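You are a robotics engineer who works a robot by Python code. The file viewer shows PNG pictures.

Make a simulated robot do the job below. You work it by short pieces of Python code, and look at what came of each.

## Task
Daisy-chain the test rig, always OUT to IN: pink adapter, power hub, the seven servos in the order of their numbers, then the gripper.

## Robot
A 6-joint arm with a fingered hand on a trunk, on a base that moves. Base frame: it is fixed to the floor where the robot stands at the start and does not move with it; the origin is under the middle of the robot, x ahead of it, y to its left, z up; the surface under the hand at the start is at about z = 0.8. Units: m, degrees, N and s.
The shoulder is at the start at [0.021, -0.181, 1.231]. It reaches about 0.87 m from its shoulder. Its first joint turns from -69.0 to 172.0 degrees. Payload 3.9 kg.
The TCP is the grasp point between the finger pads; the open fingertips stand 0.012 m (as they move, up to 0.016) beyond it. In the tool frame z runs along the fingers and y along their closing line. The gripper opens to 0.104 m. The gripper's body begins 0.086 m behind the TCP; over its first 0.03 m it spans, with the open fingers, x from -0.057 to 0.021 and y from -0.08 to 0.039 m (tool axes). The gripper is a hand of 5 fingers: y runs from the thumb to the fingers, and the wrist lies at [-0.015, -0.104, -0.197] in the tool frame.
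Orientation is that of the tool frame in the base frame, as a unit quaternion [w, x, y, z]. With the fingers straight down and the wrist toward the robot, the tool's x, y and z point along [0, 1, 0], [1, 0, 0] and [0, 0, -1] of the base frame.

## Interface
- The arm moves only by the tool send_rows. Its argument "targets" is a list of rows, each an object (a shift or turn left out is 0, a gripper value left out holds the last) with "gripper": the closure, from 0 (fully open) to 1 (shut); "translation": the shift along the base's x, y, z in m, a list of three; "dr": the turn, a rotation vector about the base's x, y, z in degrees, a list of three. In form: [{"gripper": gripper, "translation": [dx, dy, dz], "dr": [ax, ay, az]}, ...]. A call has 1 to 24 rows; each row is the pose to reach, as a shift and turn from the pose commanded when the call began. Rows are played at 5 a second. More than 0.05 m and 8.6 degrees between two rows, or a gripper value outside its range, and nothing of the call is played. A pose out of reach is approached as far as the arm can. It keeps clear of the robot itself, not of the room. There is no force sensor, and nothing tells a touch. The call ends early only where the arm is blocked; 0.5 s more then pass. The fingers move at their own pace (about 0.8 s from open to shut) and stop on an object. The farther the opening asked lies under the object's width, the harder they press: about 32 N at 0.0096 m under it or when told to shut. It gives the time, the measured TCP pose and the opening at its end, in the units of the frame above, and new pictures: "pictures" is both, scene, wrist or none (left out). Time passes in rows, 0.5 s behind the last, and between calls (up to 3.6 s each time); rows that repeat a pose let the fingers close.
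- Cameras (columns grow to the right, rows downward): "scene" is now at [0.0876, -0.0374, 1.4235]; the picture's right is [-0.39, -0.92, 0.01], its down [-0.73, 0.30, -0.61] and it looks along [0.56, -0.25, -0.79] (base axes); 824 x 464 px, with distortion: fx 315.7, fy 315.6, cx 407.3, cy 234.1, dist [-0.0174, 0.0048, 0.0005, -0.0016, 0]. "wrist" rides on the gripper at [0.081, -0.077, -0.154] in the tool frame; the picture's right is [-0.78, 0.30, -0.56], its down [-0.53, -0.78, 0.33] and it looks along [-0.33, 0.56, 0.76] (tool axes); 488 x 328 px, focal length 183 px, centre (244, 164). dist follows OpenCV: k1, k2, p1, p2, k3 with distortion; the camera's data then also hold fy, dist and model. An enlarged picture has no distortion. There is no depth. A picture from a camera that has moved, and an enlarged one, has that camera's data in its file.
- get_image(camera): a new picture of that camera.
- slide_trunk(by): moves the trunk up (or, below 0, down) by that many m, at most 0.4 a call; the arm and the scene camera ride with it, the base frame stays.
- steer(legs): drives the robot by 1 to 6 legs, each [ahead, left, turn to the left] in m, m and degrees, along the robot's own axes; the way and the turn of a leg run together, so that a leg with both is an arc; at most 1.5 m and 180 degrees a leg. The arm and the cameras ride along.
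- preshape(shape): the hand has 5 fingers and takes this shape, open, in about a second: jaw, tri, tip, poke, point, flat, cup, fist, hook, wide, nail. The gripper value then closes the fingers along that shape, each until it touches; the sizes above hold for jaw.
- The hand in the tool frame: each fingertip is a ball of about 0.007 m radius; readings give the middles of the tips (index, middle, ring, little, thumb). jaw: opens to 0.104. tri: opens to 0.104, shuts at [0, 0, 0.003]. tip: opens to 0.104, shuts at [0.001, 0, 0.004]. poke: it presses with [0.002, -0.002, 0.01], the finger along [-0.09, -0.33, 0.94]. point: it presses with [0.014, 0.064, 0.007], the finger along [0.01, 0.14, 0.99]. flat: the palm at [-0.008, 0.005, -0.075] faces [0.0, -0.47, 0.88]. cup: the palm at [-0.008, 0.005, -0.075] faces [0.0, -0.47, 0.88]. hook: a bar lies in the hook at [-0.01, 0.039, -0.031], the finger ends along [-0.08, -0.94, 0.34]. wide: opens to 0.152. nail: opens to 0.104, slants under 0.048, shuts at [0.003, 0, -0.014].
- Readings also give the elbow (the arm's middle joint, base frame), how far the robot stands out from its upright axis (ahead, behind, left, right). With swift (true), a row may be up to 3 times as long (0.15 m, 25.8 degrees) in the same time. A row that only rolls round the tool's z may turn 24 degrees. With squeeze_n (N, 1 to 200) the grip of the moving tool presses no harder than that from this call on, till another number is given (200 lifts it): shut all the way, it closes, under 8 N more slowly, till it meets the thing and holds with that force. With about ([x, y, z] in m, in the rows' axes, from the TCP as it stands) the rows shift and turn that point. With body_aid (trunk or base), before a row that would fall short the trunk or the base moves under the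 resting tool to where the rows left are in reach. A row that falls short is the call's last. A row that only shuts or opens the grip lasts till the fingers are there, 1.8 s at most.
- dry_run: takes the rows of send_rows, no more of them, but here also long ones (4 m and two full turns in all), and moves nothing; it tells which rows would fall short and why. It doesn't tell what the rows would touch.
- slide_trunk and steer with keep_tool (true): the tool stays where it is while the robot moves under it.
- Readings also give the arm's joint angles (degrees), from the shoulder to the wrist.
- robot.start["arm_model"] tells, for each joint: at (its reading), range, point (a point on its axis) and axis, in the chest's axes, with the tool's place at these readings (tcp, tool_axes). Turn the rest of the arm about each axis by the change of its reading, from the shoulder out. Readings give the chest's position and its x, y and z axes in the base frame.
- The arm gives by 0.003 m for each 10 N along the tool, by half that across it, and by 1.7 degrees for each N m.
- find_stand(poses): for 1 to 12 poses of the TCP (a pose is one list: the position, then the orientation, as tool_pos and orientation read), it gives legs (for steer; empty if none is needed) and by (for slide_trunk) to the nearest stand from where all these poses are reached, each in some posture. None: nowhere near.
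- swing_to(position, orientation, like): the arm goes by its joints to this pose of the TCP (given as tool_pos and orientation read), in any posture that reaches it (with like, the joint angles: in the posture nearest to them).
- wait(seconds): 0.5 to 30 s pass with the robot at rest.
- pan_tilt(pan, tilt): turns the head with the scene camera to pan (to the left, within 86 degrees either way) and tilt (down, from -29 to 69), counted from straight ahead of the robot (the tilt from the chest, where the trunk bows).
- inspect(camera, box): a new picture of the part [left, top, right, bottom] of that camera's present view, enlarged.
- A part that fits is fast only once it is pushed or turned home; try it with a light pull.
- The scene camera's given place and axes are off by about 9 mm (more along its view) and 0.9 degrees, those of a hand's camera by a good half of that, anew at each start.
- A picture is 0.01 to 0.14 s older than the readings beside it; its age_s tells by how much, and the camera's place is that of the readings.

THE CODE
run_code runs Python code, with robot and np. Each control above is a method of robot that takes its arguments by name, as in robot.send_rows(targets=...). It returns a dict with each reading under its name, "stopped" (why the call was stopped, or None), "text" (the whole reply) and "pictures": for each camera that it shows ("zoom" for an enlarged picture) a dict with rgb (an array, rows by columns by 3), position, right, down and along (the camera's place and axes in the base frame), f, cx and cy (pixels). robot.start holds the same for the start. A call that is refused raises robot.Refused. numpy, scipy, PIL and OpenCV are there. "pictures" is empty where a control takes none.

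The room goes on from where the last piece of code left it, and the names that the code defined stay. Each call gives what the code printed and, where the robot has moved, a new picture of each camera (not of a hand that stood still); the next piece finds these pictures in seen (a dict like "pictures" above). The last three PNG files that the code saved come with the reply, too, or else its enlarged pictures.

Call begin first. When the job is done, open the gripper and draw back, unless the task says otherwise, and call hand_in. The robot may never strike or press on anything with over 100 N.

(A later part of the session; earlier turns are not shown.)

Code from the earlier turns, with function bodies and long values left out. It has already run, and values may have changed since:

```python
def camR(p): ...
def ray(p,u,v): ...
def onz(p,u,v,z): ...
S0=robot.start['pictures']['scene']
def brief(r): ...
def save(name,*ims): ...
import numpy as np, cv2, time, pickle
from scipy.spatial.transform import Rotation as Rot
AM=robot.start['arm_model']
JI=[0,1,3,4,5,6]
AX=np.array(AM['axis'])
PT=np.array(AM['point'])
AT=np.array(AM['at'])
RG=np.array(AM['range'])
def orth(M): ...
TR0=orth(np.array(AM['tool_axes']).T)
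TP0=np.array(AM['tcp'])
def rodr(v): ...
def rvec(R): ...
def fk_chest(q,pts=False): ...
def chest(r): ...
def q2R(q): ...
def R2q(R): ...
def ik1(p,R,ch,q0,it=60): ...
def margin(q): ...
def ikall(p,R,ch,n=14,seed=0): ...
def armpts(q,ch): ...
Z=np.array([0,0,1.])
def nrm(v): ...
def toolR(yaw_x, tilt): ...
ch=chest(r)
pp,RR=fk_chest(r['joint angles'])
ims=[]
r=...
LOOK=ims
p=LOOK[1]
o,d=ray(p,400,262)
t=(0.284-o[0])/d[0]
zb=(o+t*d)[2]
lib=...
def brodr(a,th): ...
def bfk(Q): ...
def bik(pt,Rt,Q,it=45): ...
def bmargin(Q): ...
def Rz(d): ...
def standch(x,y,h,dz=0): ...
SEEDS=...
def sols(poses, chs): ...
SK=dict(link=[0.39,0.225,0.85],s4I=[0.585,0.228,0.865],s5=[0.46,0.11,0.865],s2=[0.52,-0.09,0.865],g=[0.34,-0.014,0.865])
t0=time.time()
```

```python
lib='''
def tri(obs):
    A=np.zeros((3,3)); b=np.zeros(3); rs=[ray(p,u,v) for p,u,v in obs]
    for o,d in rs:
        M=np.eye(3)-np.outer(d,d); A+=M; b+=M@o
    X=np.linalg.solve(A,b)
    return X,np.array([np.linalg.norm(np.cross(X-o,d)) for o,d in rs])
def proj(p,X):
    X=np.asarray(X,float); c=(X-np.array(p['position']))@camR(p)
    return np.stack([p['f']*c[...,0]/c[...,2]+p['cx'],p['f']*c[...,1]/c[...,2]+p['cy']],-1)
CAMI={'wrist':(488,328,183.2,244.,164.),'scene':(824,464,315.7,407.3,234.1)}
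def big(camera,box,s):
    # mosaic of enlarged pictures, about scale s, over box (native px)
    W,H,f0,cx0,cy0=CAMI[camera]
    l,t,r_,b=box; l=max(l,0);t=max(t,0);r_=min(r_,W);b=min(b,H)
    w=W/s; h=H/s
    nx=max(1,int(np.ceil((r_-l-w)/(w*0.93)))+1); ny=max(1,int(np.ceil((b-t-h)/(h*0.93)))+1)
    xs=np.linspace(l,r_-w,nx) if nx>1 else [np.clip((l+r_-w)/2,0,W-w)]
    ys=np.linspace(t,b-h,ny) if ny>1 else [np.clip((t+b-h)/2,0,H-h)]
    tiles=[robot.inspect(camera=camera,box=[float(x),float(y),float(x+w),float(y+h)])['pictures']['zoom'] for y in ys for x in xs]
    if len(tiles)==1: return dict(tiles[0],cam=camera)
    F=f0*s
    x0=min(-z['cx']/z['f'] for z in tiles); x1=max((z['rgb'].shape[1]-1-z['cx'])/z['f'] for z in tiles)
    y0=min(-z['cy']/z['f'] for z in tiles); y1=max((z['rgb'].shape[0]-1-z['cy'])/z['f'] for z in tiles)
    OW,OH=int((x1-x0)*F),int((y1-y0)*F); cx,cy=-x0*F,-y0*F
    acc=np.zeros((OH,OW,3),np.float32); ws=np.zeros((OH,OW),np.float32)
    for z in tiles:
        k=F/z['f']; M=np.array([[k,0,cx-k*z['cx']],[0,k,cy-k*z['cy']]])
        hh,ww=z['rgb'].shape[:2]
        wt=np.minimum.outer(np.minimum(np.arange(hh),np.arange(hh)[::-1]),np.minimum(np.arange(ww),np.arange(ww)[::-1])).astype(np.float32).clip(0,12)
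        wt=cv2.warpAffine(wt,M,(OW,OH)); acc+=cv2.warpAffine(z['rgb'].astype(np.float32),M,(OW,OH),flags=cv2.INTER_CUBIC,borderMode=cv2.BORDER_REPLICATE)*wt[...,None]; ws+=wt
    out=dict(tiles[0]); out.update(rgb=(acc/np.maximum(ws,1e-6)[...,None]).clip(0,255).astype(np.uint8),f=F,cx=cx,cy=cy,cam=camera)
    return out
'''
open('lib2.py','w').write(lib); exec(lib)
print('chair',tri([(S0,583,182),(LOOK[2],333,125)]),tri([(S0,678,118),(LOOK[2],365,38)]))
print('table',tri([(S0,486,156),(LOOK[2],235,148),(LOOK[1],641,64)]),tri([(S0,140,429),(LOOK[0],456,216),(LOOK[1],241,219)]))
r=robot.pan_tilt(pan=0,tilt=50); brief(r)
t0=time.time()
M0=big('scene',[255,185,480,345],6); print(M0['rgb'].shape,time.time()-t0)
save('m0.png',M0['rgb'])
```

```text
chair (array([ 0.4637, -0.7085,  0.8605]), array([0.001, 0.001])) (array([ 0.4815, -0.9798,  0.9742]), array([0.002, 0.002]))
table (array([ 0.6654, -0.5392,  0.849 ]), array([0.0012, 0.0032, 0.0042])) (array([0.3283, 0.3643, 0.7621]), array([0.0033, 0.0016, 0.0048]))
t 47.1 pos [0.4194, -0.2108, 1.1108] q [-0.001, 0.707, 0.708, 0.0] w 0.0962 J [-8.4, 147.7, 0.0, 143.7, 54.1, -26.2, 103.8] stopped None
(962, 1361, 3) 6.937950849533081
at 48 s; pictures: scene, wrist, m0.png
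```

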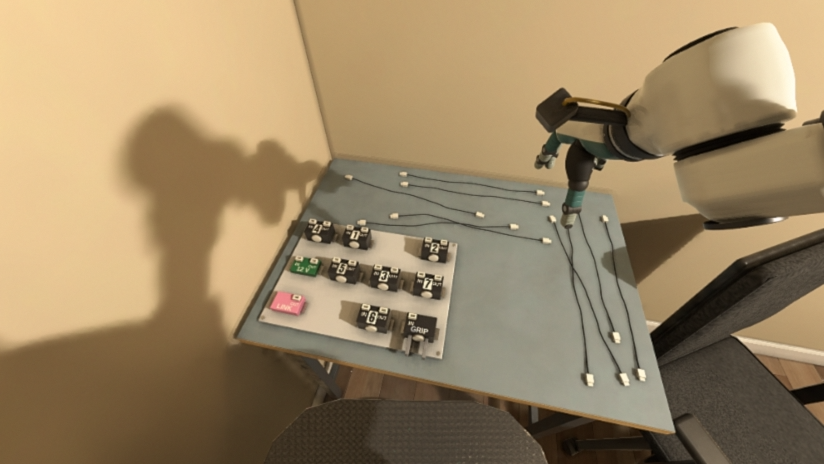

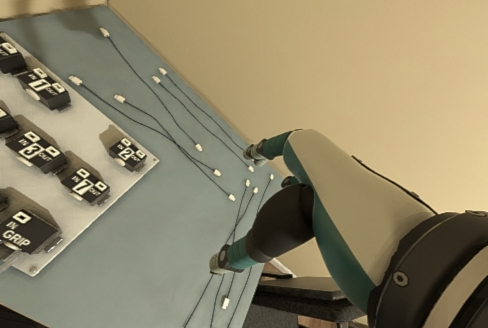

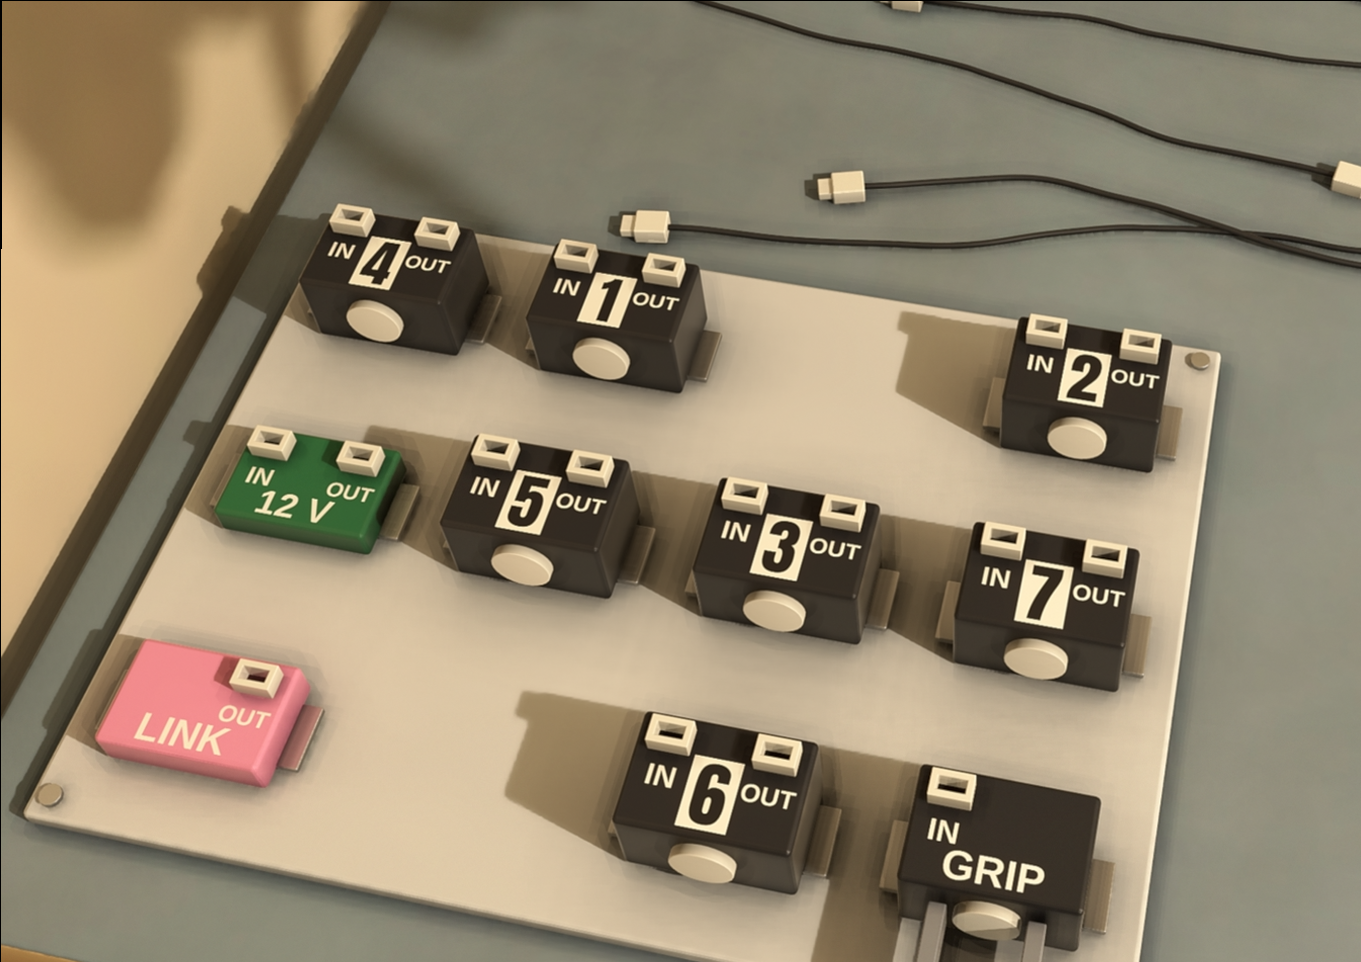

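```python
lib='''
UD=np.array([-0.208,-0.978,0]); UD/=np.linalg.norm(UD); VD=np.array([-UD[1],UD[0],0])
def uv(p): p=np.asarray(p); return np.stack([p@UD,p@VD,p[...,2]],-1)
def fromuv(u,v,z): return u*UD+v*VD+z*Z
HS=np.array([[-0.017,0.0,-0.095,0.042],[-0.015,-0.045,-0.125,0.045],[0.085,-0.083,-0.163,0.033],[0.04,-0.075,-0.16,0.02],[-0.015,-0.104,-0.197,0.065],[0,0.03,-0.05,0.015],[0,-0.035,-0.05,0.02]])
HN=['palm','heel','cam','bracket','wrist','index','thumb']
TZ=0.80
def clearance(p,R,P):
    C=[(p+R@h[:3],h[3],n) for h,n in zip(HS,HN)]
    C+=[(P[4],0.06,'j6')]+[(P[2]+(P[4]-P[2])*t,0.06,'fore') for t in (0,.25,.5,.75)]+[((P[1]+P[2])/2,0.06,'upper')]
    best=(9,'')
    for c,r_,n in C:
        u,v,z=uv(c)
        def box(lo,hi):
            d=np.maximum(np.maximum(np.array(lo)-[u,v,z],np.array([u,v,z])-hi),0); return np.linalg.norm(d)-r_
        for d,m in [(u+0.415-r_,'lwall'),(0.825-v-r_,'bwall'),(box([-0.41,0.238,0.7],[0.42,0.82,TZ]),'table'),(box([-0.36,0.29,0.7],[0.0,0.54,TZ+0.052]),'rig'),(box([0.45,0.1,0],[1.0,0.7,0.72]),'seat'),(box([0.5,0.55,0],[1.0,0.72,1.0]),'chair')]:
            if d<best[0]: best=(round(float(d),3),n+'-'+m)
    return best
ST={'r':None}
def upd(r): ST['r']=r; return r
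def cur():
    r=ST['r']; return np.array(r['tool_pos']),q2R(r['orientation'])
def interp(p0,R0,p1,R1,step=0.035,astep=7.):
    w=rvec(R1@R0.T); n=max(1,int(np.ceil(max(np.linalg.norm(p1-p0)/step,np.degrees(np.linalg.norm(w))/astep))))
    return [(p0+(p1-p0)*k/n,rodr(w*k/n)@R0) for k in range(1,n+1)]
def checkpath(path,q=None,ch=None):
    r=ST['r']; q=np.array(r['joint angles'],float) if q is None else np.array(q,float); ch=chest(r) if ch is None else ch
    mm=999; cl=(9,''); jump=0
    for i,(p,R) in enumerate(path):
        q2,e=ik1(p,R,ch,q,30)
        if e>3e-3: return dict(ok=False,at=i,n=len(path),q=np.round(q2),e=e)
        jump=max(jump,np.abs(q2-q).max()); q=q2; mm=min(mm,margin(q)); cl=min(cl,clearance(p,R,armpts(q,ch)))
    return dict(ok=True,n=len(path),q=np.round(q),margin=round(mm,1),clear=cl,jump=round(jump,1))
def play(path,grip=None,hold=0,**kw):
    p0,R0=cur(); path=list(path)+[path[-1]]*hold
    for i in range(0,len(path),24):
        rows=[]
        for p,R in path[i:i+24]:
            row={'translation':(p-p0).tolist(),'dr':np.degrees(rvec(R@R0.T)).tolist()}
            if grip is not None: row['gripper']=grip
            rows.append(row)
        r=upd(robot.send_rows(targets=rows,**kw))
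        if r['stopped']: print('STOPPED',r['stopped']); return r
        p0,R0=path[min(i+23,len(path)-1)]
    return r
def goto(p,R=None,step=0.035,astep=7.,minclear=0.0,check=True,**kw):
    p0,R0=cur(); R=R0 if R is None else R; p=np.array(p,float)
    path=interp(p0,R0,p,R,step,astep)
    if check:
        c=checkpath(path)
        if not c['ok'] or c['clear'][0]<minclear or c['jump']>45: raise RuntimeError(str(c))
    r=play(path,**kw)
    p1,R1=cur(); 
    if np.linalg.norm(p1-p)>0.004 or np.degrees(np.linalg.norm(rvec(R1@R.T)))>2: print('off target',p1-p,np.degrees(rvec(R1@R.T)),r['text'][:200])
    return r
def rel(d=(0,0,0),w=(0,0,0),n=1,hold=0,grip=None,**kw):
    d=np.array(d,float); w=np.array(w,float)
    rows=[{'translation':(d*min(k,n)/n).tolist(),'dr':(w*min(k,n)/n).tolist()} for k in range(1,n+1+hold)]
    if grip is not None:
        for x in rows: x['gripper']=grip
    r=upd(robot.send_rows(targets=rows,**kw))
    if r['stopped']: print('STOPPED',r['stopped'])
    return r
'''
open('lib3.py','w').write(lib); exec(lib)
upd(robot.preshape(shape='tip')); 
p0,R0=cur()
for p,yaw,tilt in [([0.40,-0.10,0.98],90,0),([0.40,-0.02,0.96],90,0),([0.45,0.05,0.96],90,0),([0.42,-0.05,0.96],120,0),([0.42,-0.05,0.96],90,-30),([0.42,-0.05,0.96],130,-30),([0.42,-0.05,0.96],168,-30),([0.42,-0.05,0.96],168,30),([0.42,-0.05,0.96],60,0),([0.42,-0.05,0.96],30,-30)]:
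    print(p,yaw,tilt,checkpath(interp(p0,R0,np.array(p),toolR(yaw,tilt))))
    print('    ',[(int(m),np.round(q).astype(int).tolist()) for m,q,P in sols([(np.array(p),toolR(yaw,tilt))],[chest(ST['r'])])[0]])
```

```text
[0.4, -0.1, 0.98] 90 0 {'ok': False, 'at': 0, 'n': 5, 'q': array([-14., 147.,   0., 144.,  40., -27., 118.]), 'e': np.float64(0.0152775215415256)}
     []
[0.4, -0.02, 0.96] 90 0 {'ok': False, 'at': 0, 'n': 7, 'q': array([-14., 147.,   0., 144.,  40., -26., 120.]), 'e': np.float64(0.028128198480897516)}
     []
[0.45, 0.05, 0.96] 90 0 {'ok': False, 'at': 0, 'n': 9, 'q': array([-14., 147.,   0., 143.,  41., -23., 121.]), 'e': np.float64(0.038470717927324184)}
     []
[0.42, -0.05, 0.96] 120 0 {'ok': False, 'at': 0, 'n': 7, 'q': array([-14., 147.,   0., 143.,  41., -25., 112.]), 'e': np.float64(0.0075922979605329835)}
     [(0, [19, -3, 0, 126, -164, 109, 160])]
[0.42, -0.05, 0.96] 90 -30 {'ok': False, 'at': 3, 'n': 7, 'q': array([-31., 147.,   0., 135.,  -9., -23., 171.]), 'e': np.float64(0.021482548001872825)}
     [(17, [12, 12, 0, 126, -147, 91, -153])]
[0.42, -0.05, 0.96] 130 -30 {'ok': False, 'at': 3, 'n': 8, 'q': array([-29., 143.,   0., 128.,  -7.,  -1., 147.]), 'e': np.float64(0.028589804232870473)}
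     [(0, [25, 12, 0, 102, -122, 101, 171])]
[0.42, -0.05, 0.96] 168 -30 {'ok': False, 'at': 5, 'n': 12, 'q': array([-29., 147.,   0., 130.,  66.,  15.,  68.]), 'e': np.float64(0.054441845125301716)}
     []
[0.42, -0.05, 0.96] 168 30 {'ok': False, 'at': 3, 'n': 12, 'q': array([-22., 147.,   0., 141.,   9., -26., 118.]), 'e': np.float64(0.004591831227392878)}
     [(15, [14, 2, 0, 127, -147, 99, 109])]
[0.42, -0.05, 0.96] 60 0 {'ok': False, 'at': 0, 'n': 7, 'q': array([-14., 147.,   0., 144.,  42., -27., 124.]), 'e': np.float64(0.03958180710664801)}
     []
[0.42, -0.05, 0.96] 30 -30 {'ok': False, 'at': 0, 'n': 10, 'q': array([-12., 147.,   0., 144.,  42., -30., 121.]), 'e': np.float64(0.010140023002733362)}
     []
at 51 s; pictures: scene, wrist
```

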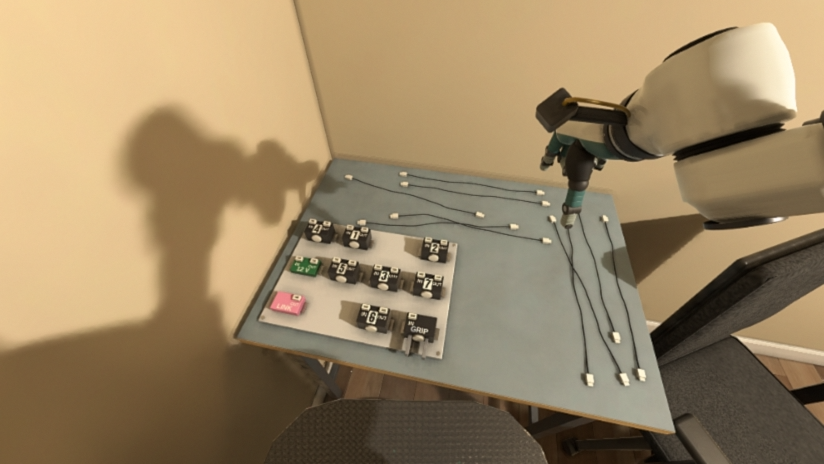

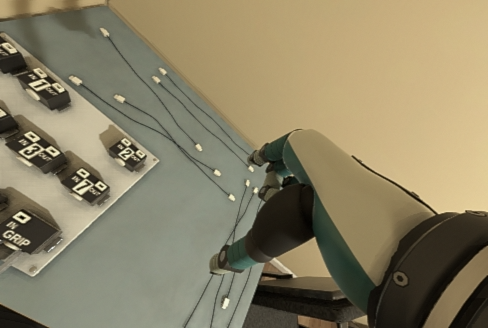

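```python
STANDS=[(u,v,h,dz) for u in (-0.07,0.04,0.15) for v in (0.02,-0.08,-0.18) for h in range(-45,91,15) for dz in (0.0,0.11)]
def st2ch(s):
    b=fromuv(s[0],s[1],0); return standch(b[0],b[1],s[2],s[3])
CHS=[st2ch(s) for s in STANDS]
def scan(p,R,top=3,minclear=0.0):
    out=sols([(p,R)]*len(CHS),CHS); res=[]
    for s,S in zip(STANDS,out):
        for m,q,P in S:
            if m<5: continue
            c=clearance(p,R,P)
            if c[0]>=minclear: res.append((int(m),s,np.round(q).astype(int).tolist(),c))
    res.sort(key=lambda x:-x[0]); return res
t0=time.time()
SK=dict(link=[0.39,0.225,0.845],s4I=[0.585,0.228,0.865],s2=[0.52,-0.09,0.865],g=[0.34,-0.014,0.865])
for n,p in SK.items():
    for yaw,tilt in [(168,45),(168,-45),(-12,-45)]:
        res=scan(np.array(p),toolR(yaw,tilt),minclear=-0.03)
        print(n,yaw,tilt,len(res))
        for x in res[:3]: print('      ',x)
print(time.time()-t0)
```

```text
link 168 45 53
       (51, (0.15, -0.18, 90, 0.11), [-15, 37, 0, 84, -25, -46, 30], (0.008, 'thumb-rig'))
       (49, (0.04, -0.18, 75, 0.11), [-16, 27, 0, 93, -29, -42, 14], (0.008, 'thumb-rig'))
       (47, (0.15, -0.18, 75, 0.0), [6, 25, 0, 97, -15, -60, -8], (0.008, 'thumb-rig'))
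link 168 -45 116
       (55, (0.15, 0.02, 75, 0.11), [9, 32, 0, 78, 83, -57, -11], (0.006, 'palm-rig'))
       (52, (0.15, -0.08, 75, 0.0), [11, 51, 0, 79, 99, -63, -7], (0.006, 'palm-rig'))
       (51, (-0.07, -0.08, 60, 0.11), [-5, 46, 0, 84, 104, -63, -28], (0.006, 'palm-rig'))
link -12 -45 0
s4I 168 45 87
       (60, (0.15, -0.08, 90, 0.11), [-6, 44, 0, 68, -14, -35, 23], (0.025, 'index-lwall'))
       (59, (0.04, -0.18, 75, 0.11), [3, 42, 0, 62, -2, -24, -2], (0.025, 'index-lwall'))
       (58, (-0.07, -0.18, 60, 0.11), [4, 35, 0, 73, 7, -26, -23], (0.025, 'index-lwall'))
s4I 168 -45 22
       (43, (0.04, 0.02, 75, 0.0), [5, 64, 0, 68, 120, -67, -22], (0.025, 'index-lwall'))
       (40, (-0.07, 0.02, 60, 0.0), [10, 56, 0, 78, 110, -75, -19], (0.025, 'index-lwall'))
       (38, (0.15, 0.02, 90, 0.0), [10, 67, 0, 46, 125, -69, -29], (0.025, 'index-lwall'))
s4I -12 -45 0
s2 168 45 128
       (60, (-0.07, -0.18, 30, 0.0), [-5, 61, 0, 78, -86, 25, 83], (0.031, 'thumb-rig'))
       (59, (-0.07, -0.18, 30, 0.11), [-1, 41, 0, 84, 57, -28, -77], (0.031, 'thumb-rig'))
       (58, (-0.07, -0.18, 30, 0.11), [2, 43, 0, 60, -78, 26, 53], (0.031, 'thumb-rig'))
s2 168 -45 44
       (43, (0.15, 0.02, 60, 0.0), [-18, 66, 0, 66, -44, 72, 127], (0.035, 'thumb-rig'))
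       (41, (0.15, 0.02, 60, 0.11), [-2, 55, 0, 66, 118, -74, -42], (0.035, 'thumb-rig'))
       (36, (0.04, 0.02, 45, 0.0), [-4, 67, 0, 84, 124, -78, -33], (0.035, 'thumb-rig'))
s2 -12 -45 81
       (30, (0.04, -0.18, 30, 0.11), [35, 11, 0, 54, 134, 83, -34], (0.026, 'palm-rig'))
       (29, (-0.07, -0.18, 15, 0.11), [34, 6, 0, 58, 131, 74, -42], (0.026, 'palm-rig'))
       (27, (-0.07, -0.18, 15, 0.0), [32, 8, 0, 80, 136, 88, -58], (0.026, 'palm-rig'))
g 168 45 70
       (38, (-0.07, -0.18, 15, 0.11), [-9, 27, 0, 96, -126, 32, 88], (0.028, 'thumb-rig'))
       (37, (0.15, -0.18, 60, 0.11), [-24, 24, 0, 107, -24, -37, 0], (0.028, 'thumb-rig'))
       (32, (0.04, -0.18, 45, 0.11), [-26, 22, 0, 112, -11, -31, -22], (0.028, 'thumb-rig'))
g 168 -45 122
       (52, (0.15, -0.08, 60, 0.11), [-12, 53, 0, 89, 112, -58, -28], (0.026, 'palm-rig'))
       (42, (0.15, -0.08, 60, 0.11), [-9, 45, 0, 65, -67, 67, 129], (0.026, 'palm-rig'))
       (41, (0.04, -0.08, 45, 0.11), [-7, 47, 0, 90, 103, -73, -31], (0.026, 'palm-rig'))
g -12 -45 25
       (17, (-0.07, -0.18, 30, 0.11), [-3, 6, 0, 107, 130, 97, -41], (0.028, 'thumb-rig'))
       (16, (-0.07, -0.18, 30, 0.11), [-1, -6, 0, 86, -62, -85, 154], (0.028, 'thumb-rig'))
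       (14, (-0.07, -0.18, 30, 0.0), [1, -8, 0, 105, -64, -95, 136], (0.028, 'thumb-rig'))
8.756612539291382
at 51 s; pictures: none, as the robot has not moved
```

```python
t0=time.time()
for n,p in dict(back=fromuv(-0.15,0.65,0.807),right=fromuv(0.2,0.45,0.807)).items():
    for nose in range(-12-180,168,45):
      for mode,(yaw,tilt) in dict(A1=(nose,-45),A2=(nose+180,45)).items():
        res=scan(np.array(p),toolR(yaw,tilt),minclear=-0.01)
        print(n,'nose',nose,mode,len(res),res[:1])
print(time.time()-t0)
```

```text
back nose -192 A1 0 []
back nose -192 A2 0 []
back nose -147 A1 0 []
back nose -147 A2 5 [(17, (-0.07, 0.02, 90, 0.11), [-8, 50, 0, 36, 39, -98, 89], (0.022, 'thumb-table'))]
back nose -102 A1 0 []
back nose -102 A2 36 [(39, (-0.07, -0.08, 90, 0.11), [-26, 51, 0, 51, 21, -72, 75], (-0.004, 'cam-rig'))]
back nose -57 A1 6 [(18, (-0.07, 0.02, 90, 0.11), [-10, 55, 0, 30, -135, 96, 22], (0.013, 'palm-rig'))]
back nose -57 A2 0 []
back nose -12 A1 39 [(28, (-0.07, -0.08, 30, 0.0), [41, 11, 0, 55, 134, 86, -39], (-0.01, 'heel-rig'))]
back nose -12 A2 0 []
back nose 33 A1 0 []
back nose 33 A2 58 [(62, (0.04, 0.02, 45, 0.0), [6, 45, 0, 65, -76, 52, 41], (0.022, 'thumb-table'))]
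back nose 78 A1 85 [(65, (0.15, -0.08, 60, 0.0), [5, 42, 0, 70, 15, -27, 94], (0.019, 'wrist-rig'))]
back nose 78 A2 11 [(26, (0.04, 0.02, 75, 0.0), [-26, 64, 0, 34, -29, 88, -12], (0.006, 'wrist-bwall'))]
back nose 123 A1 31 [(65, (0.15, 0.02, 60, 0.0), [4, 55, 0, 72, 99, -38, 4], (0.02, 'palm-table'))]
back nose 123 A2 0 []
right nose -192 A1 34 [(38, (0.15, 0.02, 45, 0.11), [-17, 53, 0, 72, 118, -76, -57], (0.02, 'palm-table'))]
right nose -192 A2 25 [(22, (0.04, -0.08, 75, 0.11), [-43, 58, 0, 60, 89, -92, 117], (0.022, 'thumb-table'))]
right nose -147 A1 31 [(25, (0.15, 0.02, 75, 0.11), [-39, 51, 0, 46, -59, 90, 73], (0.02, 'palm-table'))]
right nose -147 A2 0 []
right nose -102 A1 37 [(23, (-0.07, -0.08, 75, 0.11), [-39, 51, 0, 26, -95, 88, 26], (0.02, 'palm-table'))]
right nose -102 A2 82 [(51, (-0.07, -0.18, 30, 0.11), [-3, 30, 0, 68, -28, -63, 43], (-0.006, 'cam-rig'))]
right nose -57 A1 64 [(29, (0.04, -0.18, 75, 0.11), [-36, 58, 0, 51, -126, 84, 26], (0.02, 'palm-table'))]
right nose -57 A2 94 [(51, (0.04, -0.18, 30, 0.11), [-14, 30, 0, 80, -32, -31, 23], (0.022, 'thumb-table'))]
right nose -12 A1 113 [(30, (-0.07, -0.18, 15, 0.0), [2, 23, 0, 87, -32, -74, 141], (0.02, 'palm-table'))]
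right nose -12 A2 165 [(62, (0.04, -0.18, 15, 0.0), [-3, 48, 0, 77, -82, 34, 60], (0.022, 'thumb-table'))]
right nose 33 A1 101 [(46, (-0.07, -0.18, 0, 0.0), [7, 23, 0, 88, 6, -39, 80], (0.02, 'palm-table'))]
right nose 33 A2 110 [(52, (0.15, 0.02, 15, 0.11), [-11, 31, 0, 76, -84, 62, 18], (0.022, 'thumb-table'))]
right nose 78 A1 147 [(59, (-0.07, -0.08, 0, 0.11), [7, 37, 0, 67, 93, -46, -15], (0.02, 'palm-table'))]
right nose 78 A2 31 [(34, (0.15, 0.02, 45, 0.11), [-31, 51, 0, 65, -57, 77, -17], (0.022, 'thumb-table'))]
right nose 123 A1 97 [(53, (0.15, -0.08, 30, 0.11), [-2, 46, 0, 67, 111, -57, -34], (0.02, 'palm-table'))]
right nose 123 A2 20 [(22, (0.04, 0.02, 60, 0.11), [-44, 56, 0, 48, -68, 93, -57], (0.022, 'thumb-table'))]
31.771865844726562
at 51 s; pictures: none, as the robot has not moved
```

```python
r=upd(robot.pan_tilt(pan=86,tilt=45)); L86=r['pictures']['scene']; save('l86.png',L86['rgb'])
r=upd(robot.pan_tilt(pan=-86,tilt=45)); R86=r['pictures']['scene']
for z in (0.45,0.8): print(uv(onz(LOOK[0],45,378,z)))
```

```text
[-0.4748 -0.9848  0.45  ]
[-0.3266 -0.6148  0.8   ]
at 58 s; pictures: scene, wrist, l86.png
```

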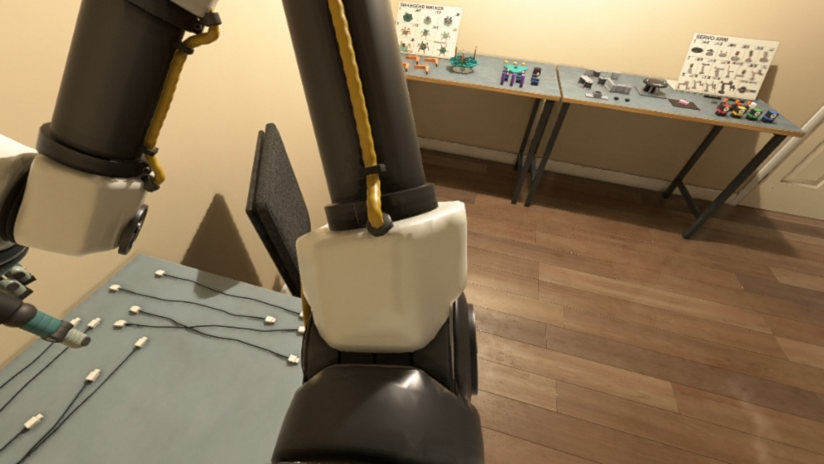

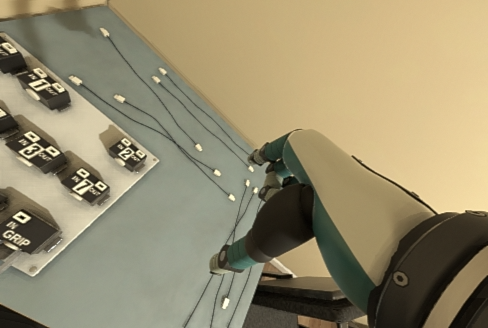

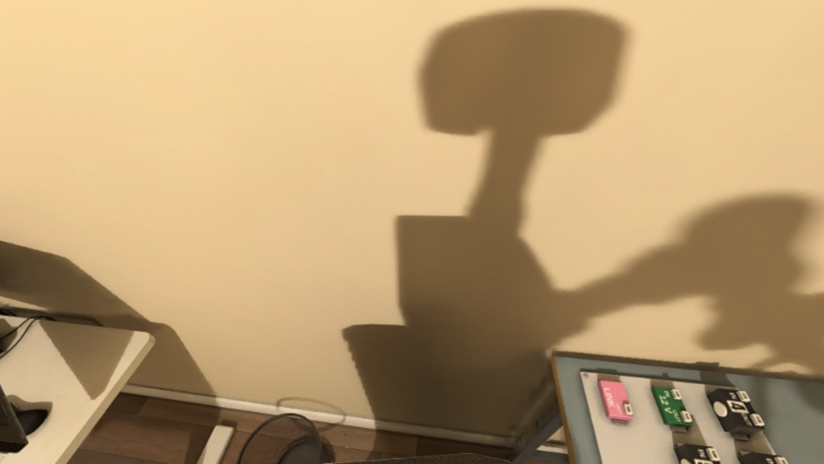

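```python
for z in (0.25,0.3,0.35): print(z,[uv(onz(L86,*p,z)) for p in [(283,414),(240,458),(322,445)]])
print('bin bottom',uv(onz(L86,305,440,0)),uv(onz(L86,335,455,0)))
print('desk',[uv(onz(L86,*p,0.74)) for p in [(153,338),(65,460)]], 'foot',uv(onz(L86,228,428,0.03)),'skirt',uv(onz(L86,200,406,0)),uv(onz(L86,450,441,0)))
r=upd(robot.pan_tilt(pan=86,tilt=60)); L86b=r['pictures']['scene']
```

```text
0.25 [array([-0.347 , -0.5194,  0.25  ]), array([-0.2078, -0.6045,  0.25  ]), array([-0.2768, -0.3549,  0.25  ])]
0.3 [array([-0.3361, -0.4975,  0.3   ]), array([-0.2028, -0.5791,  0.3   ]), array([-0.2688, -0.34  ,  0.3   ])]
0.35 [array([-0.3251, -0.4757,  0.35  ]), array([-0.1977, -0.5537,  0.35  ]), array([-0.2609, -0.3251,  0.35  ])]
bin bottom [-0.3241 -0.5022  0.    ] [-0.2917 -0.3688  0.    ]
desk [array([-0.3578, -0.6958,  0.74  ]), array([-0.1101, -0.6893,  0.74  ])] foot [-0.3175 -0.8162  0.03  ] skirt [-0.3841 -1.0006  0.    ] [-0.3941  0.0643  0.    ]
at 63 s; pictures: scene, wrist
```

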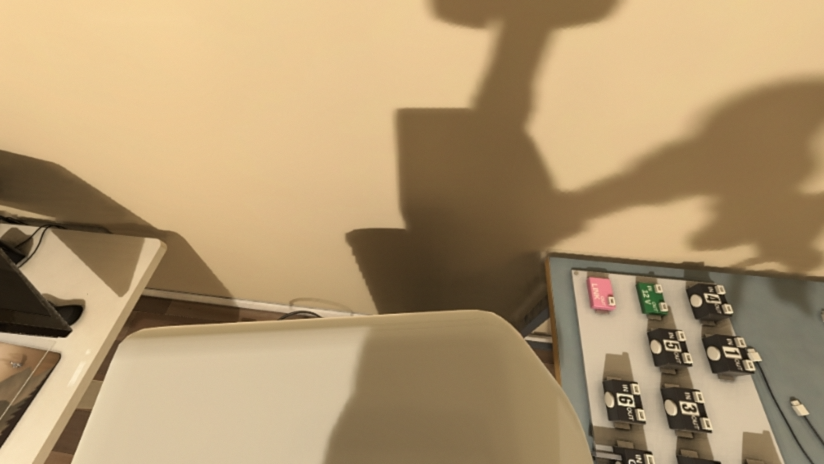

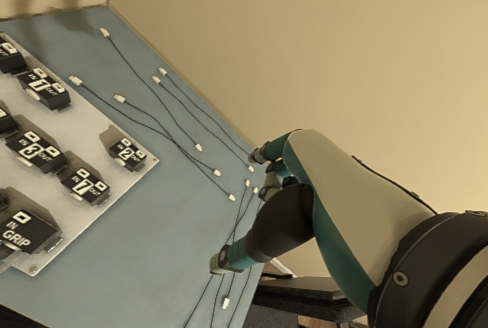

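```python
print('caster',uv(onz(S0,522,381,0.04)),'leg',uv(onz(S0,480,390,0.02)),uv(onz(S0,275,440,0.02)))
for z in (0.6,0.68): print('armrest',uv(onz(S0,588,322,z)),uv(onz(S0,625,352,z)))
print('armrest tri',tri([(S0,588,320),(LOOK[1],658,287)]))
r=upd(robot.slide_trunk(by=0.10)); print(r['text'])
r=upd(robot.pan_tilt(pan=-30,tilt=62)); P1=r['pictures']['scene']
```

```text
caster [0.5597 0.3005 0.04  ] leg [0.3834 0.305  0.02  ] [-0.4263  0.2878  0.02  ]
armrest [0.5823 0.3226 0.6   ] [0.6351 0.2293 0.6   ]
armrest [0.5275 0.3003 0.68  ] [0.5752 0.2161 0.68  ]
armrest tri (array([ 0.1921, -0.6062,  0.6475]), array([0.0004, 0.0004]))
t: 67.0
tool_pos: [0.4148, -0.2112, 1.2281]
orientation: [0.011, 0.706, 0.708, 0.016]
grip_width: 0.0957
shape: tip
fingertips: [[0.0006, 0.0579, 0.0034], [-0.0089, -0.0039, -0.0472], [-0.0247, -0.007, -0.0551], [-0.0367, -0.0079, -0.0618], [0.0001, -0.0586, 0.001]]
joint angles: [-8.7, 147.5, 0.0, 143.6, 53.5, -26.3, 104.2]
elbow: [0.0852, -0.3596, 1.605]
trunk travel left (down, up): [-0.435, 0.022]
robot x, y, heading: [0.0005, 0.0013, -0.0]
stands out: [0.48, 0.284, 0.284, 0.438]
chest position: [-0.0291, -0.0041, 1.3323]
chest axes: [[1.0, 0.0, -0.0023], [0.0, 1.0, 0.003], [0.0023, -0.003, 1.0]]
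head pan, tilt: [85.8, 60.0]
at 69 s; pictures: scene, wrist
```

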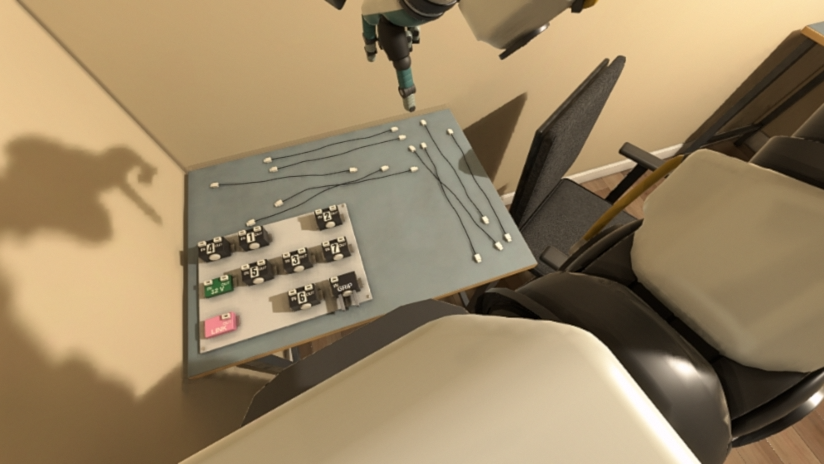

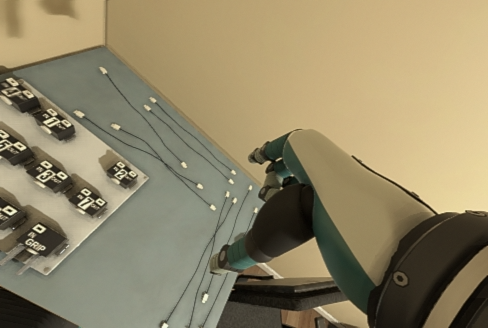

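```python
lib='''
def standch(x,y,h,dz=0.1):
    k=dz/0.1
    cp=np.array([-0.019-0.01*k,-0.005,1.231+dz*1.01]); cR=rodr([-0.003,0.041-0.039*k,0])
    return np.array([x,y,0])+Rz(h)@cp,Rz(h)@cR
def standok(u,v):
    return u>=-0.05 and v<=-0.035 and np.hypot(u+0.2,v+0.46)>=0.455 and u<=0.33 and v>=-0.3 and np.hypot(u-0.55,v-0.25)>=0.42
def mystand():
    x,y,h=ST['r']['robot x, y, heading']; a=uv(np.array([x,y,0])); return (round(float(a[0]),3),round(float(a[1]),3),h)
def drive(u,v,h,keep=False,turnfirst=False,arc=False):
    assert standok(u,v)
    x,y,h0=ST['r']['robot x, y, heading']; d=fromuv(u,v,0)-[x,y,0]; dh=h-h0
    legs=[]
    if arc:
        a=np.radians(dh); l=Rz(-h0-dh/2)@d
        if abs(a)>1e-3: l=l*(a/2)/np.sin(a/2)
        legs=[[float(l[0]),float(l[1]),float(dh)]]
    else:
        l=Rz(-(h if turnfirst else h0))@d
        if np.linalg.norm(d)>0.008: legs.append([float(l[0]),float(l[1]),0.])
        if abs(dh)>1: legs.insert(0 if turnfirst else len(legs),[0.,0.,float(dh)])
    if not legs: return ST['r']
    r=upd(robot.steer(legs=legs,keep_tool=True) if keep else robot.steer(legs=legs))
    if r['stopped']: print('STOPPED',r['stopped'])
    return r
def lookat(X):
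    r=ST['r']; cp,cR=chest(r); d=cR.T@(np.array(X)-(cp+cR@np.array([0.03,0,0.2])))
    pan=np.clip(np.degrees(np.arctan2(d[1],d[0])),-85,85); tilt=np.clip(np.degrees(np.arctan2(-d[2],np.hypot(d[0],d[1])))-8,-20,55)
    return upd(robot.pan_tilt(pan=float(pan),tilt=float(tilt)))
'''
open('lib4.py','w').write(lib); exec(lib)
r=drive(0.15,-0.12,45); brief(r); print(mystand())
r=lookat(fromuv(-0.05,0.45,0.85))
for p,yaw,tilt in [(fromuv(0.05,0.4,1.1),100,-20),(fromuv(0.05,0.4,1.1),130,0),(fromuv(0.05,0.4,1.1),168,45),(fromuv(0.1,0.45,1.1),80,-45)]:
    print(yaw,tilt,[(int(m),np.round(q).astype(int).tolist(),clearance(p,toolR(yaw,tilt),P)) for m,q,P in sols([(p,toolR(yaw,tilt))],[chest(ST['r'])])[0]])
```

```text
t 75.7 pos [0.2868, 0.0283, 1.2293] q [0.004, 0.375, 0.927, 0.02] w 0.0957 J [-8.5, 147.7, 0.0, 143.6, 53.8, -26.1, 104.1] stopped None
(0.154, -0.12, 45.9)
100 -20 []
130 0 []
168 45 []
80 -45 []
at 77 s; pictures: scene, wrist
```

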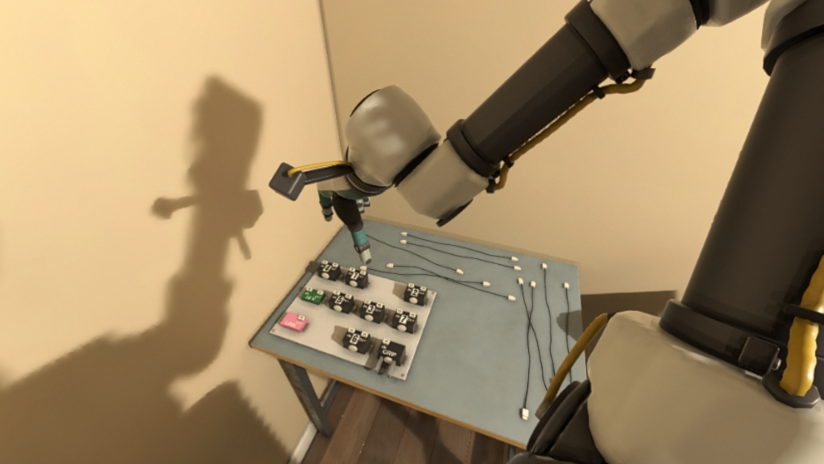

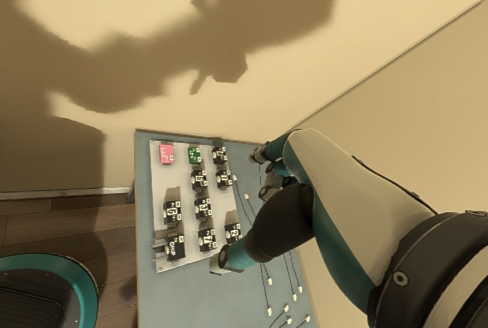

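```python
ch=chest(ST['r']); print(uv(ch[0]),ch[1])
for q in [[0,40,0,90,0,-40,30],[0,40,0,110,0,-50,30],[10,40,0,110,0,-60,30],[10,40,0,110,40,-60,30],[0,60,0,100,60,-50,30]]:
    q=np.array(q,float); p,R=fk_chest(q); p=ch[0]+ch[1]@p; R=ch[1]@R
    print(q,uv(p),'z',uv(R[:,2]),'x',uv(R[:,0]),'elbow',uv(armpts(q,ch)[2]))
for z in (0.9,0.95,1.0,1.05):
  for p,yaw,tilt in [(fromuv(0.05,0.45,z),100,-20),(fromuv(0.05,0.45,z),130,0),(fromuv(-0.05,0.45,z),168,45),(fromuv(0.1,0.45,z),80,-45)]:
    print(z,yaw,tilt,[(int(margin(q)),np.round(q).astype(int).tolist()) for q in ikall(p,toolR(yaw,tilt),ch)])
```

```text
[ 0.1794 -0.1318  1.3326] [[ 0.6954 -0.7186  0.0034]
 [ 0.7186  0.6954 -0.0005]
 [-0.002   0.0028  1.    ]]
[  0.  40.   0.  90.   0. -40.  30.] [0.0185 0.6016 0.9543] z [-0.0445  0.448  -0.8929] x [-0.7549 -0.6006 -0.2637] elbow [0.3285 0.2358 1.08  ]
[  0.  40.   0. 110.   0. -50.  30.] [-0.0422  0.5375  1.0574] z [-0.1964  0.4962 -0.8457] x [-0.7115 -0.6656 -0.2253] elbow [0.3285 0.2358 1.08  ]
[ 10.  40.   0. 110.   0. -60.  30.] [-0.0485  0.5636  1.1227] z [-0.1724  0.5281 -0.8315] x [-0.7895 -0.5788 -0.2039] elbow [0.2916 0.2589 1.0889]
[ 10.  40.   0. 110.  40. -60.  30.] [-0.1153  0.4618  1.0535] z [-0.4143 -0.1066 -0.9039] x [-0.5729 -0.7411  0.35  ] elbow [0.2916 0.2589 1.0889]
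[  0.  60.   0. 100.  60. -50.  30.] [-0.0153  0.5276  1.007 ] z [-0.2957 -0.1934 -0.9355] x [-0.67   -0.656   0.3474] elbow [0.3676 0.2985 1.168 ]
0.9 100 -20 [(33, [-25, 52, 0, 110, 20, -43, 73]), (27, [-24, 72, 0, 97, -136, 31, -113])]
0.9 130 0 [(33, [-19, 51, 0, 111, 31, -51, 28]), (7, [-17, 67, 0, 94, -124, 39, -165]), (1, [-65, 111, 0, 98, -34, -18, 148])]
0.9 168 45 [(39, [-5, 16, 0, 104, -1, -45, -38]), (1, [-5, 40, 0, 101, -163, 41, 149])]
0.9 80 -45 [(13, [-51, 86, 0, 112, 151, 35, 0]), (6, [-48, 66, 0, 94, -62, -19, -165])]
0.95 100 -20 []
0.95 130 0 [(26, [-27, 69, 0, 117, 33, -46, 46]), (19, [-23, 82, 0, 100, -119, 34, -153])]
0.95 168 45 [(31, [-4, 19, 0, 112, 1, -54, -37]), (4, [-4, 46, 0, 107, -160, 48, 153])]
0.95 80 -45 []
1.0 100 -20 []
1.0 130 0 []
1.0 168 45 [(25, [-1, 23, 0, 119, 4, -63, -36]), (8, [-1, 53, 0, 113, -155, 54, 157]), (5, [-60, 127, 0, 114, -19, -49, 92])]
1.0 80 -45 []
1.05 100 -20 []
1.05 130 0 []
1.05 168 45 [(19, [2, 26, 0, 124, 7, -72, -34]), (16, [-50, 119, 0, 120, -11, -46, 77]), (11, [3, 59, 0, 116, -150, 60, 160])]
1.05 80 -45 []
at 77 s; pictures: none, as the robot has not moved
```

```python
def fkb(q,ch=None):
    ch=chest(ST['r']) if ch is None else ch
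    p,R=fk_chest(np.array(q,float)); return ch[0]+ch[1]@p,ch[1]@R
q=[0,40,0,110,0,-50,30]; p,R=fkb(q)
r=upd(robot.swing_to(position=p.tolist(),orientation=R2q(R),like=q)); print(r['text']); print(p,R2q(R))
```

```text
t: 83.9
tool_pos: [0.5337, -0.07, 1.0589]
orientation: [0.221, 0.446, 0.851, 0.168]
grip_width: 0.0957
shape: tip
fingertips: [[0.0006, 0.0579, 0.0034], [-0.0089, -0.0039, -0.0472], [-0.0247, -0.007, -0.0551], [-0.0367, -0.0079, -0.0618], [0.0001, -0.0586, 0.001]]
joint angles: [0.0, 39.6, 0.0, 110.5, -0.4, -50.5, 29.7]
elbow: [0.1607, -0.3703, 1.0819]
trunk travel left (down, up): [-0.435, 0.022]
robot x, y, heading: [-0.1494, -0.1261, 45.8]
stands out: [0.576, 0.315, 0.297, 0.497]
chest position: [-0.1666, -0.1477, 1.3358]
chest axes: [[0.6954, 0.7187, -0.0017], [-0.7186, 0.6954, 0.0035], [0.0037, -0.0012, 1.0]]
head pan, tilt: [-38.2, 40.4]
[ 0.5345 -0.0705  1.0574] [0.2209136819738507, 0.446829784417134, 0.8504084820088512, 0.1683618204994686]
at 84 s; pictures: scene, wrist
```

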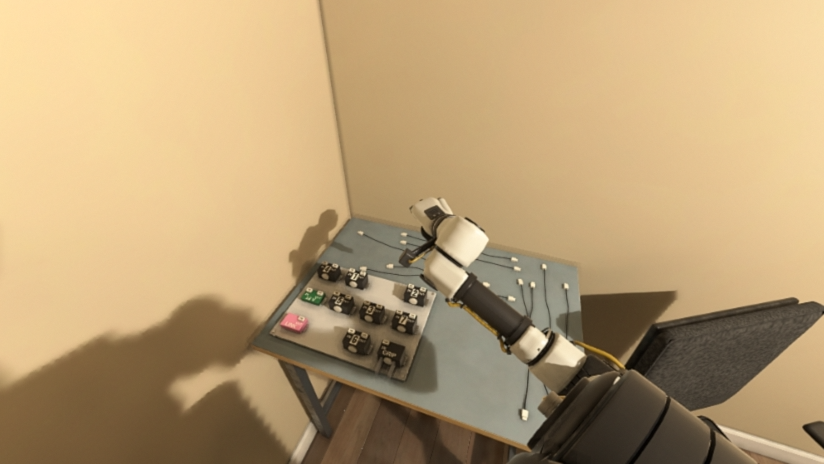

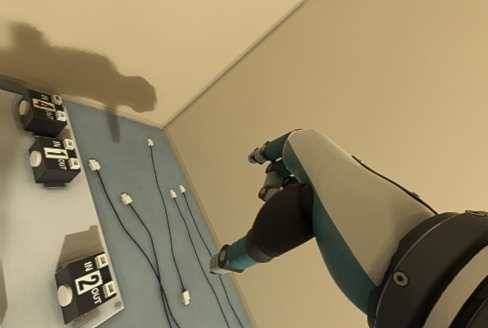

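```python
CP=[(fromuv(-0.12,0.45,0.95),140,-10),(fromuv(-0.15,0.42,0.92),168,-15),(fromuv(-0.12,0.45,0.92),168,20),(fromuv(-0.15,0.52,0.93),168,45),(fromuv(-0.05,0.50,0.92),168,40),(fromuv(-0.05,0.48,0.93),130,10),(fromuv(-0.08,0.48,0.92),100,-25),(fromuv(-0.16,0.5,0.92),120,-30)]
p0,R0=cur(); q=None
for p,yaw,tilt in CP:
    R=toolR(yaw,tilt); c=checkpath(interp(p0,R0,p,R),q); print(uv(p),yaw,tilt,c)
    if c['ok']: q=c['q']; p0,R0=p,R
```

```text
[-0.12  0.45  0.95] 140 -10 {'ok': True, 'n': 6, 'q': array([ 19.,  26.,   0.,  93.,  37., -75.,   1.]), 'margin': np.float64(34.3), 'clear': (0.127, 'thumb-rig'), 'jump': np.float64(8.8)}
[-0.15  0.42  0.92] 168 -15 {'ok': True, 'n': 5, 'q': array([ 30.,  23.,   0.,  73.,  53., -82., -31.]), 'margin': np.float64(32.5), 'clear': (0.096, 'thumb-rig'), 'jump': np.float64(6.7)}
[-0.12  0.45  0.92] 168 20 {'ok': True, 'n': 5, 'q': array([ 15.,  18.,   0.,  95.,  23., -68., -37.]), 'margin': np.float64(34.7), 'clear': (0.095, 'thumb-rig'), 'jump': np.float64(6.6)}
[-0.15  0.52  0.93] 168 45 {'ok': True, 'n': 4, 'q': array([ 18.,  12.,   0.,  83.,   1., -46., -46.]), 'margin': np.float64(35.4), 'clear': (0.093, 'thumb-rig'), 'jump': np.float64(6.6)}
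[-0.05  0.5   0.92] 168 40 {'ok': True, 'n': 3, 'q': array([  1.,  26.,   0., 100.,  13., -49., -38.]), 'margin': np.float64(39.2), 'clear': (0.086, 'thumb-rig'), 'jump': np.float64(6.3)}
[-0.05  0.48  0.93] 130 10 {'ok': True, 'n': 7, 'q': array([ 10.,  24.,   0.,  99.,  11., -73.,   6.]), 'margin': np.float64(42.5), 'clear': (0.089, 'thumb-rig'), 'jump': np.float64(7.2)}
[-0.08  0.48  0.92] 100 -25 {'ok': True, 'n': 7, 'q': array([  6.,  29.,   0.,  96.,  22., -58.,  49.]), 'margin': np.float64(43.9), 'clear': (0.093, 'thumb-rig'), 'jump': np.float64(6.4)}
[-0.16  0.5   0.92] 120 -30 {'ok': True, 'n': 3, 'q': array([ 26.,  26.,   0.,  72.,  45., -58.,  14.]), 'margin': np.float64(49.0), 'clear': (0.091, 'thumb-rig'), 'jump': np.float64(12.6)}
at 84 s; pictures: none, as the robot has not moved
```

```python
def boxof(p,pts,pad=6):
    pts=np.array(pts); c=(pts-np.array(p['position']))@camR(p); px=proj(p,pts[c[:,2]>0.02])
    return [px[:,0].min()-pad,px[:,1].min()-pad,px[:,0].max()+pad,px[:,1].max()+pad]
BOARDPTS=[fromuv(u,v,z) for u in np.linspace(-0.37,0.01,6) for v in np.linspace(0.28,0.56,6) for z in (0.8,0.86)]
rel(grip=0.8,hold=3)
CAL=[]
t0=time.time()
for i,(p,yaw,tilt) in enumerate(CP):
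    r=goto(p,toolR(yaw,tilt),pictures='wrist',hold=2); brief(r)
    w=r['pictures']['wrist']; b=boxof(w,BOARDPTS); b[2]=min(b[2],330)
    m=big('wrist',b,4); m['read']={k:v for k,v in r.items() if k!='pictures'}; m['full']=w; CAL.append(m)
print(time.time()-t0)
save('c.png',*[c['full']['rgb'] for c in CAL[:4]]); save('c2.png',*[c['full']['rgb'] for c in CAL[4:]]); save('c3.png',CAL[4]['rgb'],CAL[1]['rgb'])
```

```text
t 91.0 pos [0.4657, 0.0209, 0.9495] q [-0.083, 0.34, 0.936, 0.031] w 0.0211 J [18.6, 26.6, 0.0, 93.7, 36.7, -74.8, 1.7] stopped None
t 92.6 pos [0.4419, 0.0611, 0.9203] q [-0.13, 0.104, 0.986, 0.014] w 0.0211 J [30.0, 22.8, 0.0, 74.6, 52.9, -82.6, -30.5] stopped None
t 94.3 pos [0.466, 0.0236, 0.919] q [0.175, 0.106, 0.979, -0.02] w 0.0211 J [14.8, 18.1, 0.0, 95.5, 22.1, -68.8, -36.9] stopped None
t 95.8 pos [0.5395, 0.0375, 0.9301] q [0.38, 0.096, 0.919, -0.041] w 0.0211 J [18.2, 12.4, 0.0, 83.7, 0.9, -47.2, -46.0] stopped None
t 97.0 pos [0.4989, -0.053, 0.9204] q [0.34, 0.099, 0.935, -0.033] w 0.0211 J [1.1, 25.7, 0.0, 101.0, 12.5, -49.9, -37.2] stopped None
t 98.9 pos [0.4807, -0.0532, 0.9279] q [0.078, 0.421, 0.903, -0.04] w 0.0211 J [10.3, 24.2, 0.0, 99.0, 10.6, -73.3, 6.2] stopped None
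t 100.8 pos [0.4854, -0.0205, 0.9217] q [-0.165, 0.627, 0.748, 0.142] w 0.0211 J [5.9, 28.7, 0.0, 97.0, 20.8, -58.6, 49.3] stopped None
t 102.9 pos [0.5234, 0.0539, 0.9184] q [-0.225, 0.484, 0.836, 0.129] w 0.0211 J [26.4, 25.9, 0.0, 72.0, 44.7, -58.4, 14.0] stopped None
93.39576601982117
at 103 s; pictures: scene, wrist, c.png, c2.png
```

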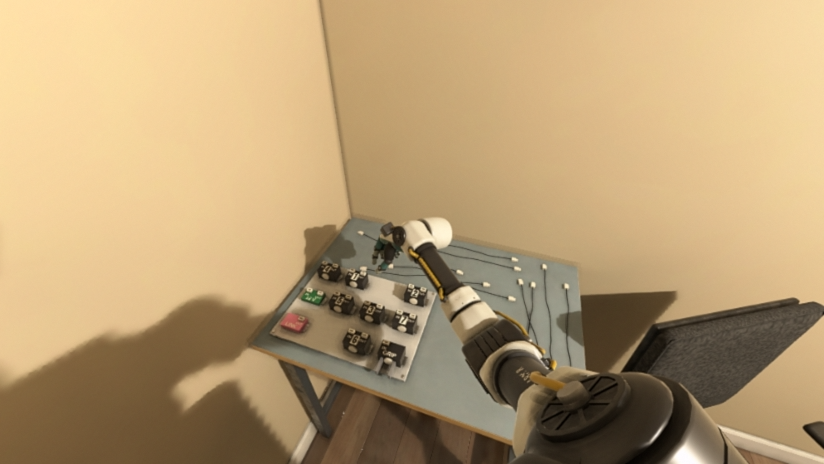

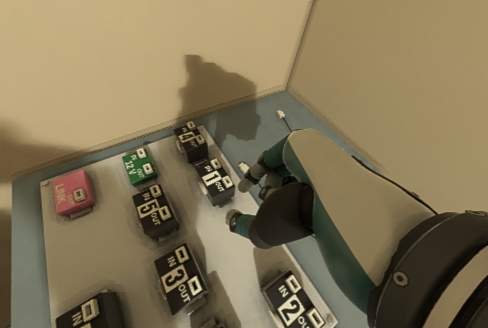

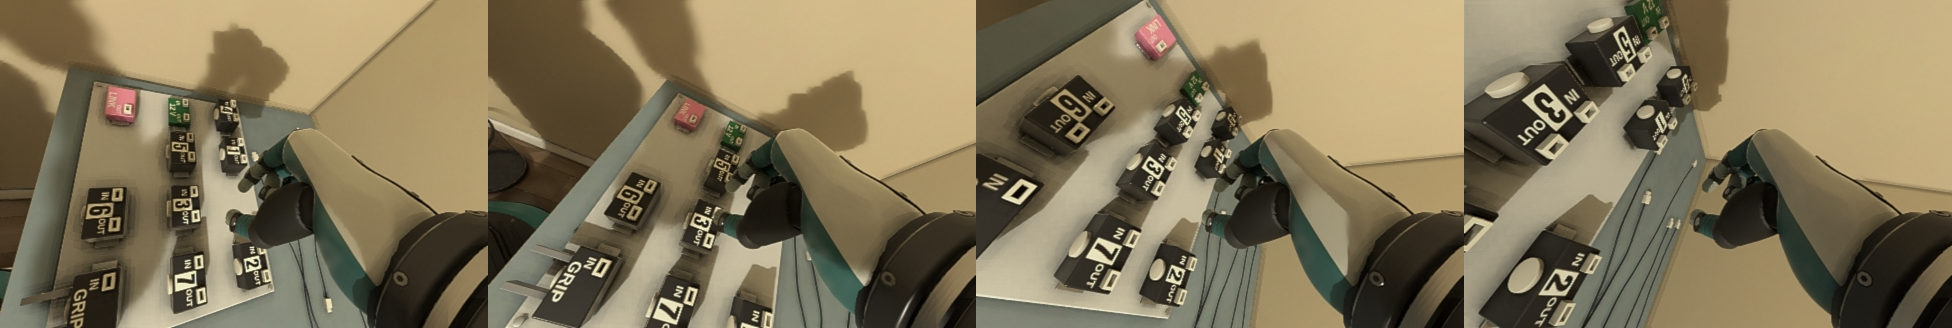

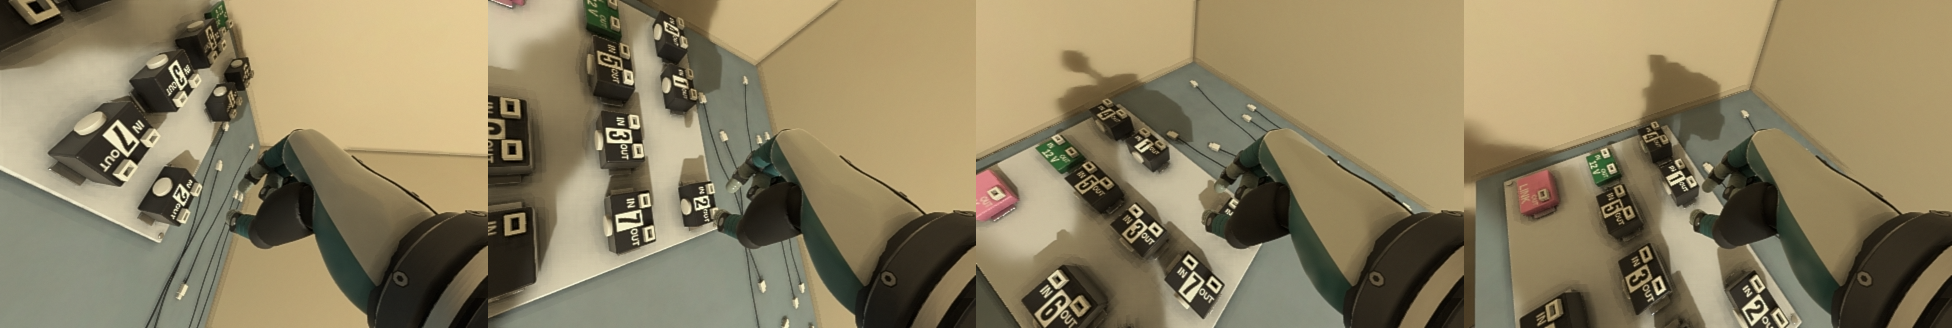

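```python
def ortho(p,u0,u1,v0,v1,z,res,gray=False):
    us=np.arange(u0,u1,res); vs=np.arange(v1,v0,-res)
    X=us[None,:,None]*UD+vs[:,None,None]*VD+z*Z
    px=proj(p,X).astype(np.float32)
    bad=((X-p['position'])@p['along'])<0.01; px[bad]=-10
    return cv2.remap(p['rgb'],px[...,0],px[...,1],cv2.INTER_LINEAR)
print(tri([(CAL[0]['full'],199,297),(CAL[2]['full'],1184-976,282),(CAL[5]['full'],706-488,214)]))
a=[ortho(c,-0.37,0.03,0.27,0.57,0.845,0.0006) for c in (M0,CAL[0],CAL[2],CAL[7])]
save('o.png',np.concatenate([np.concatenate(a[:2],1),np.concatenate(a[2:],1)],0))
save('c3.png',CAL[4]['rgb'][:1000,:1100])
```

```text
(array([ 0.4026, -0.0383,  0.9698]), array([0.0053, 0.0077, 0.0114]))
at 103 s; pictures: o.png, c3.png
```

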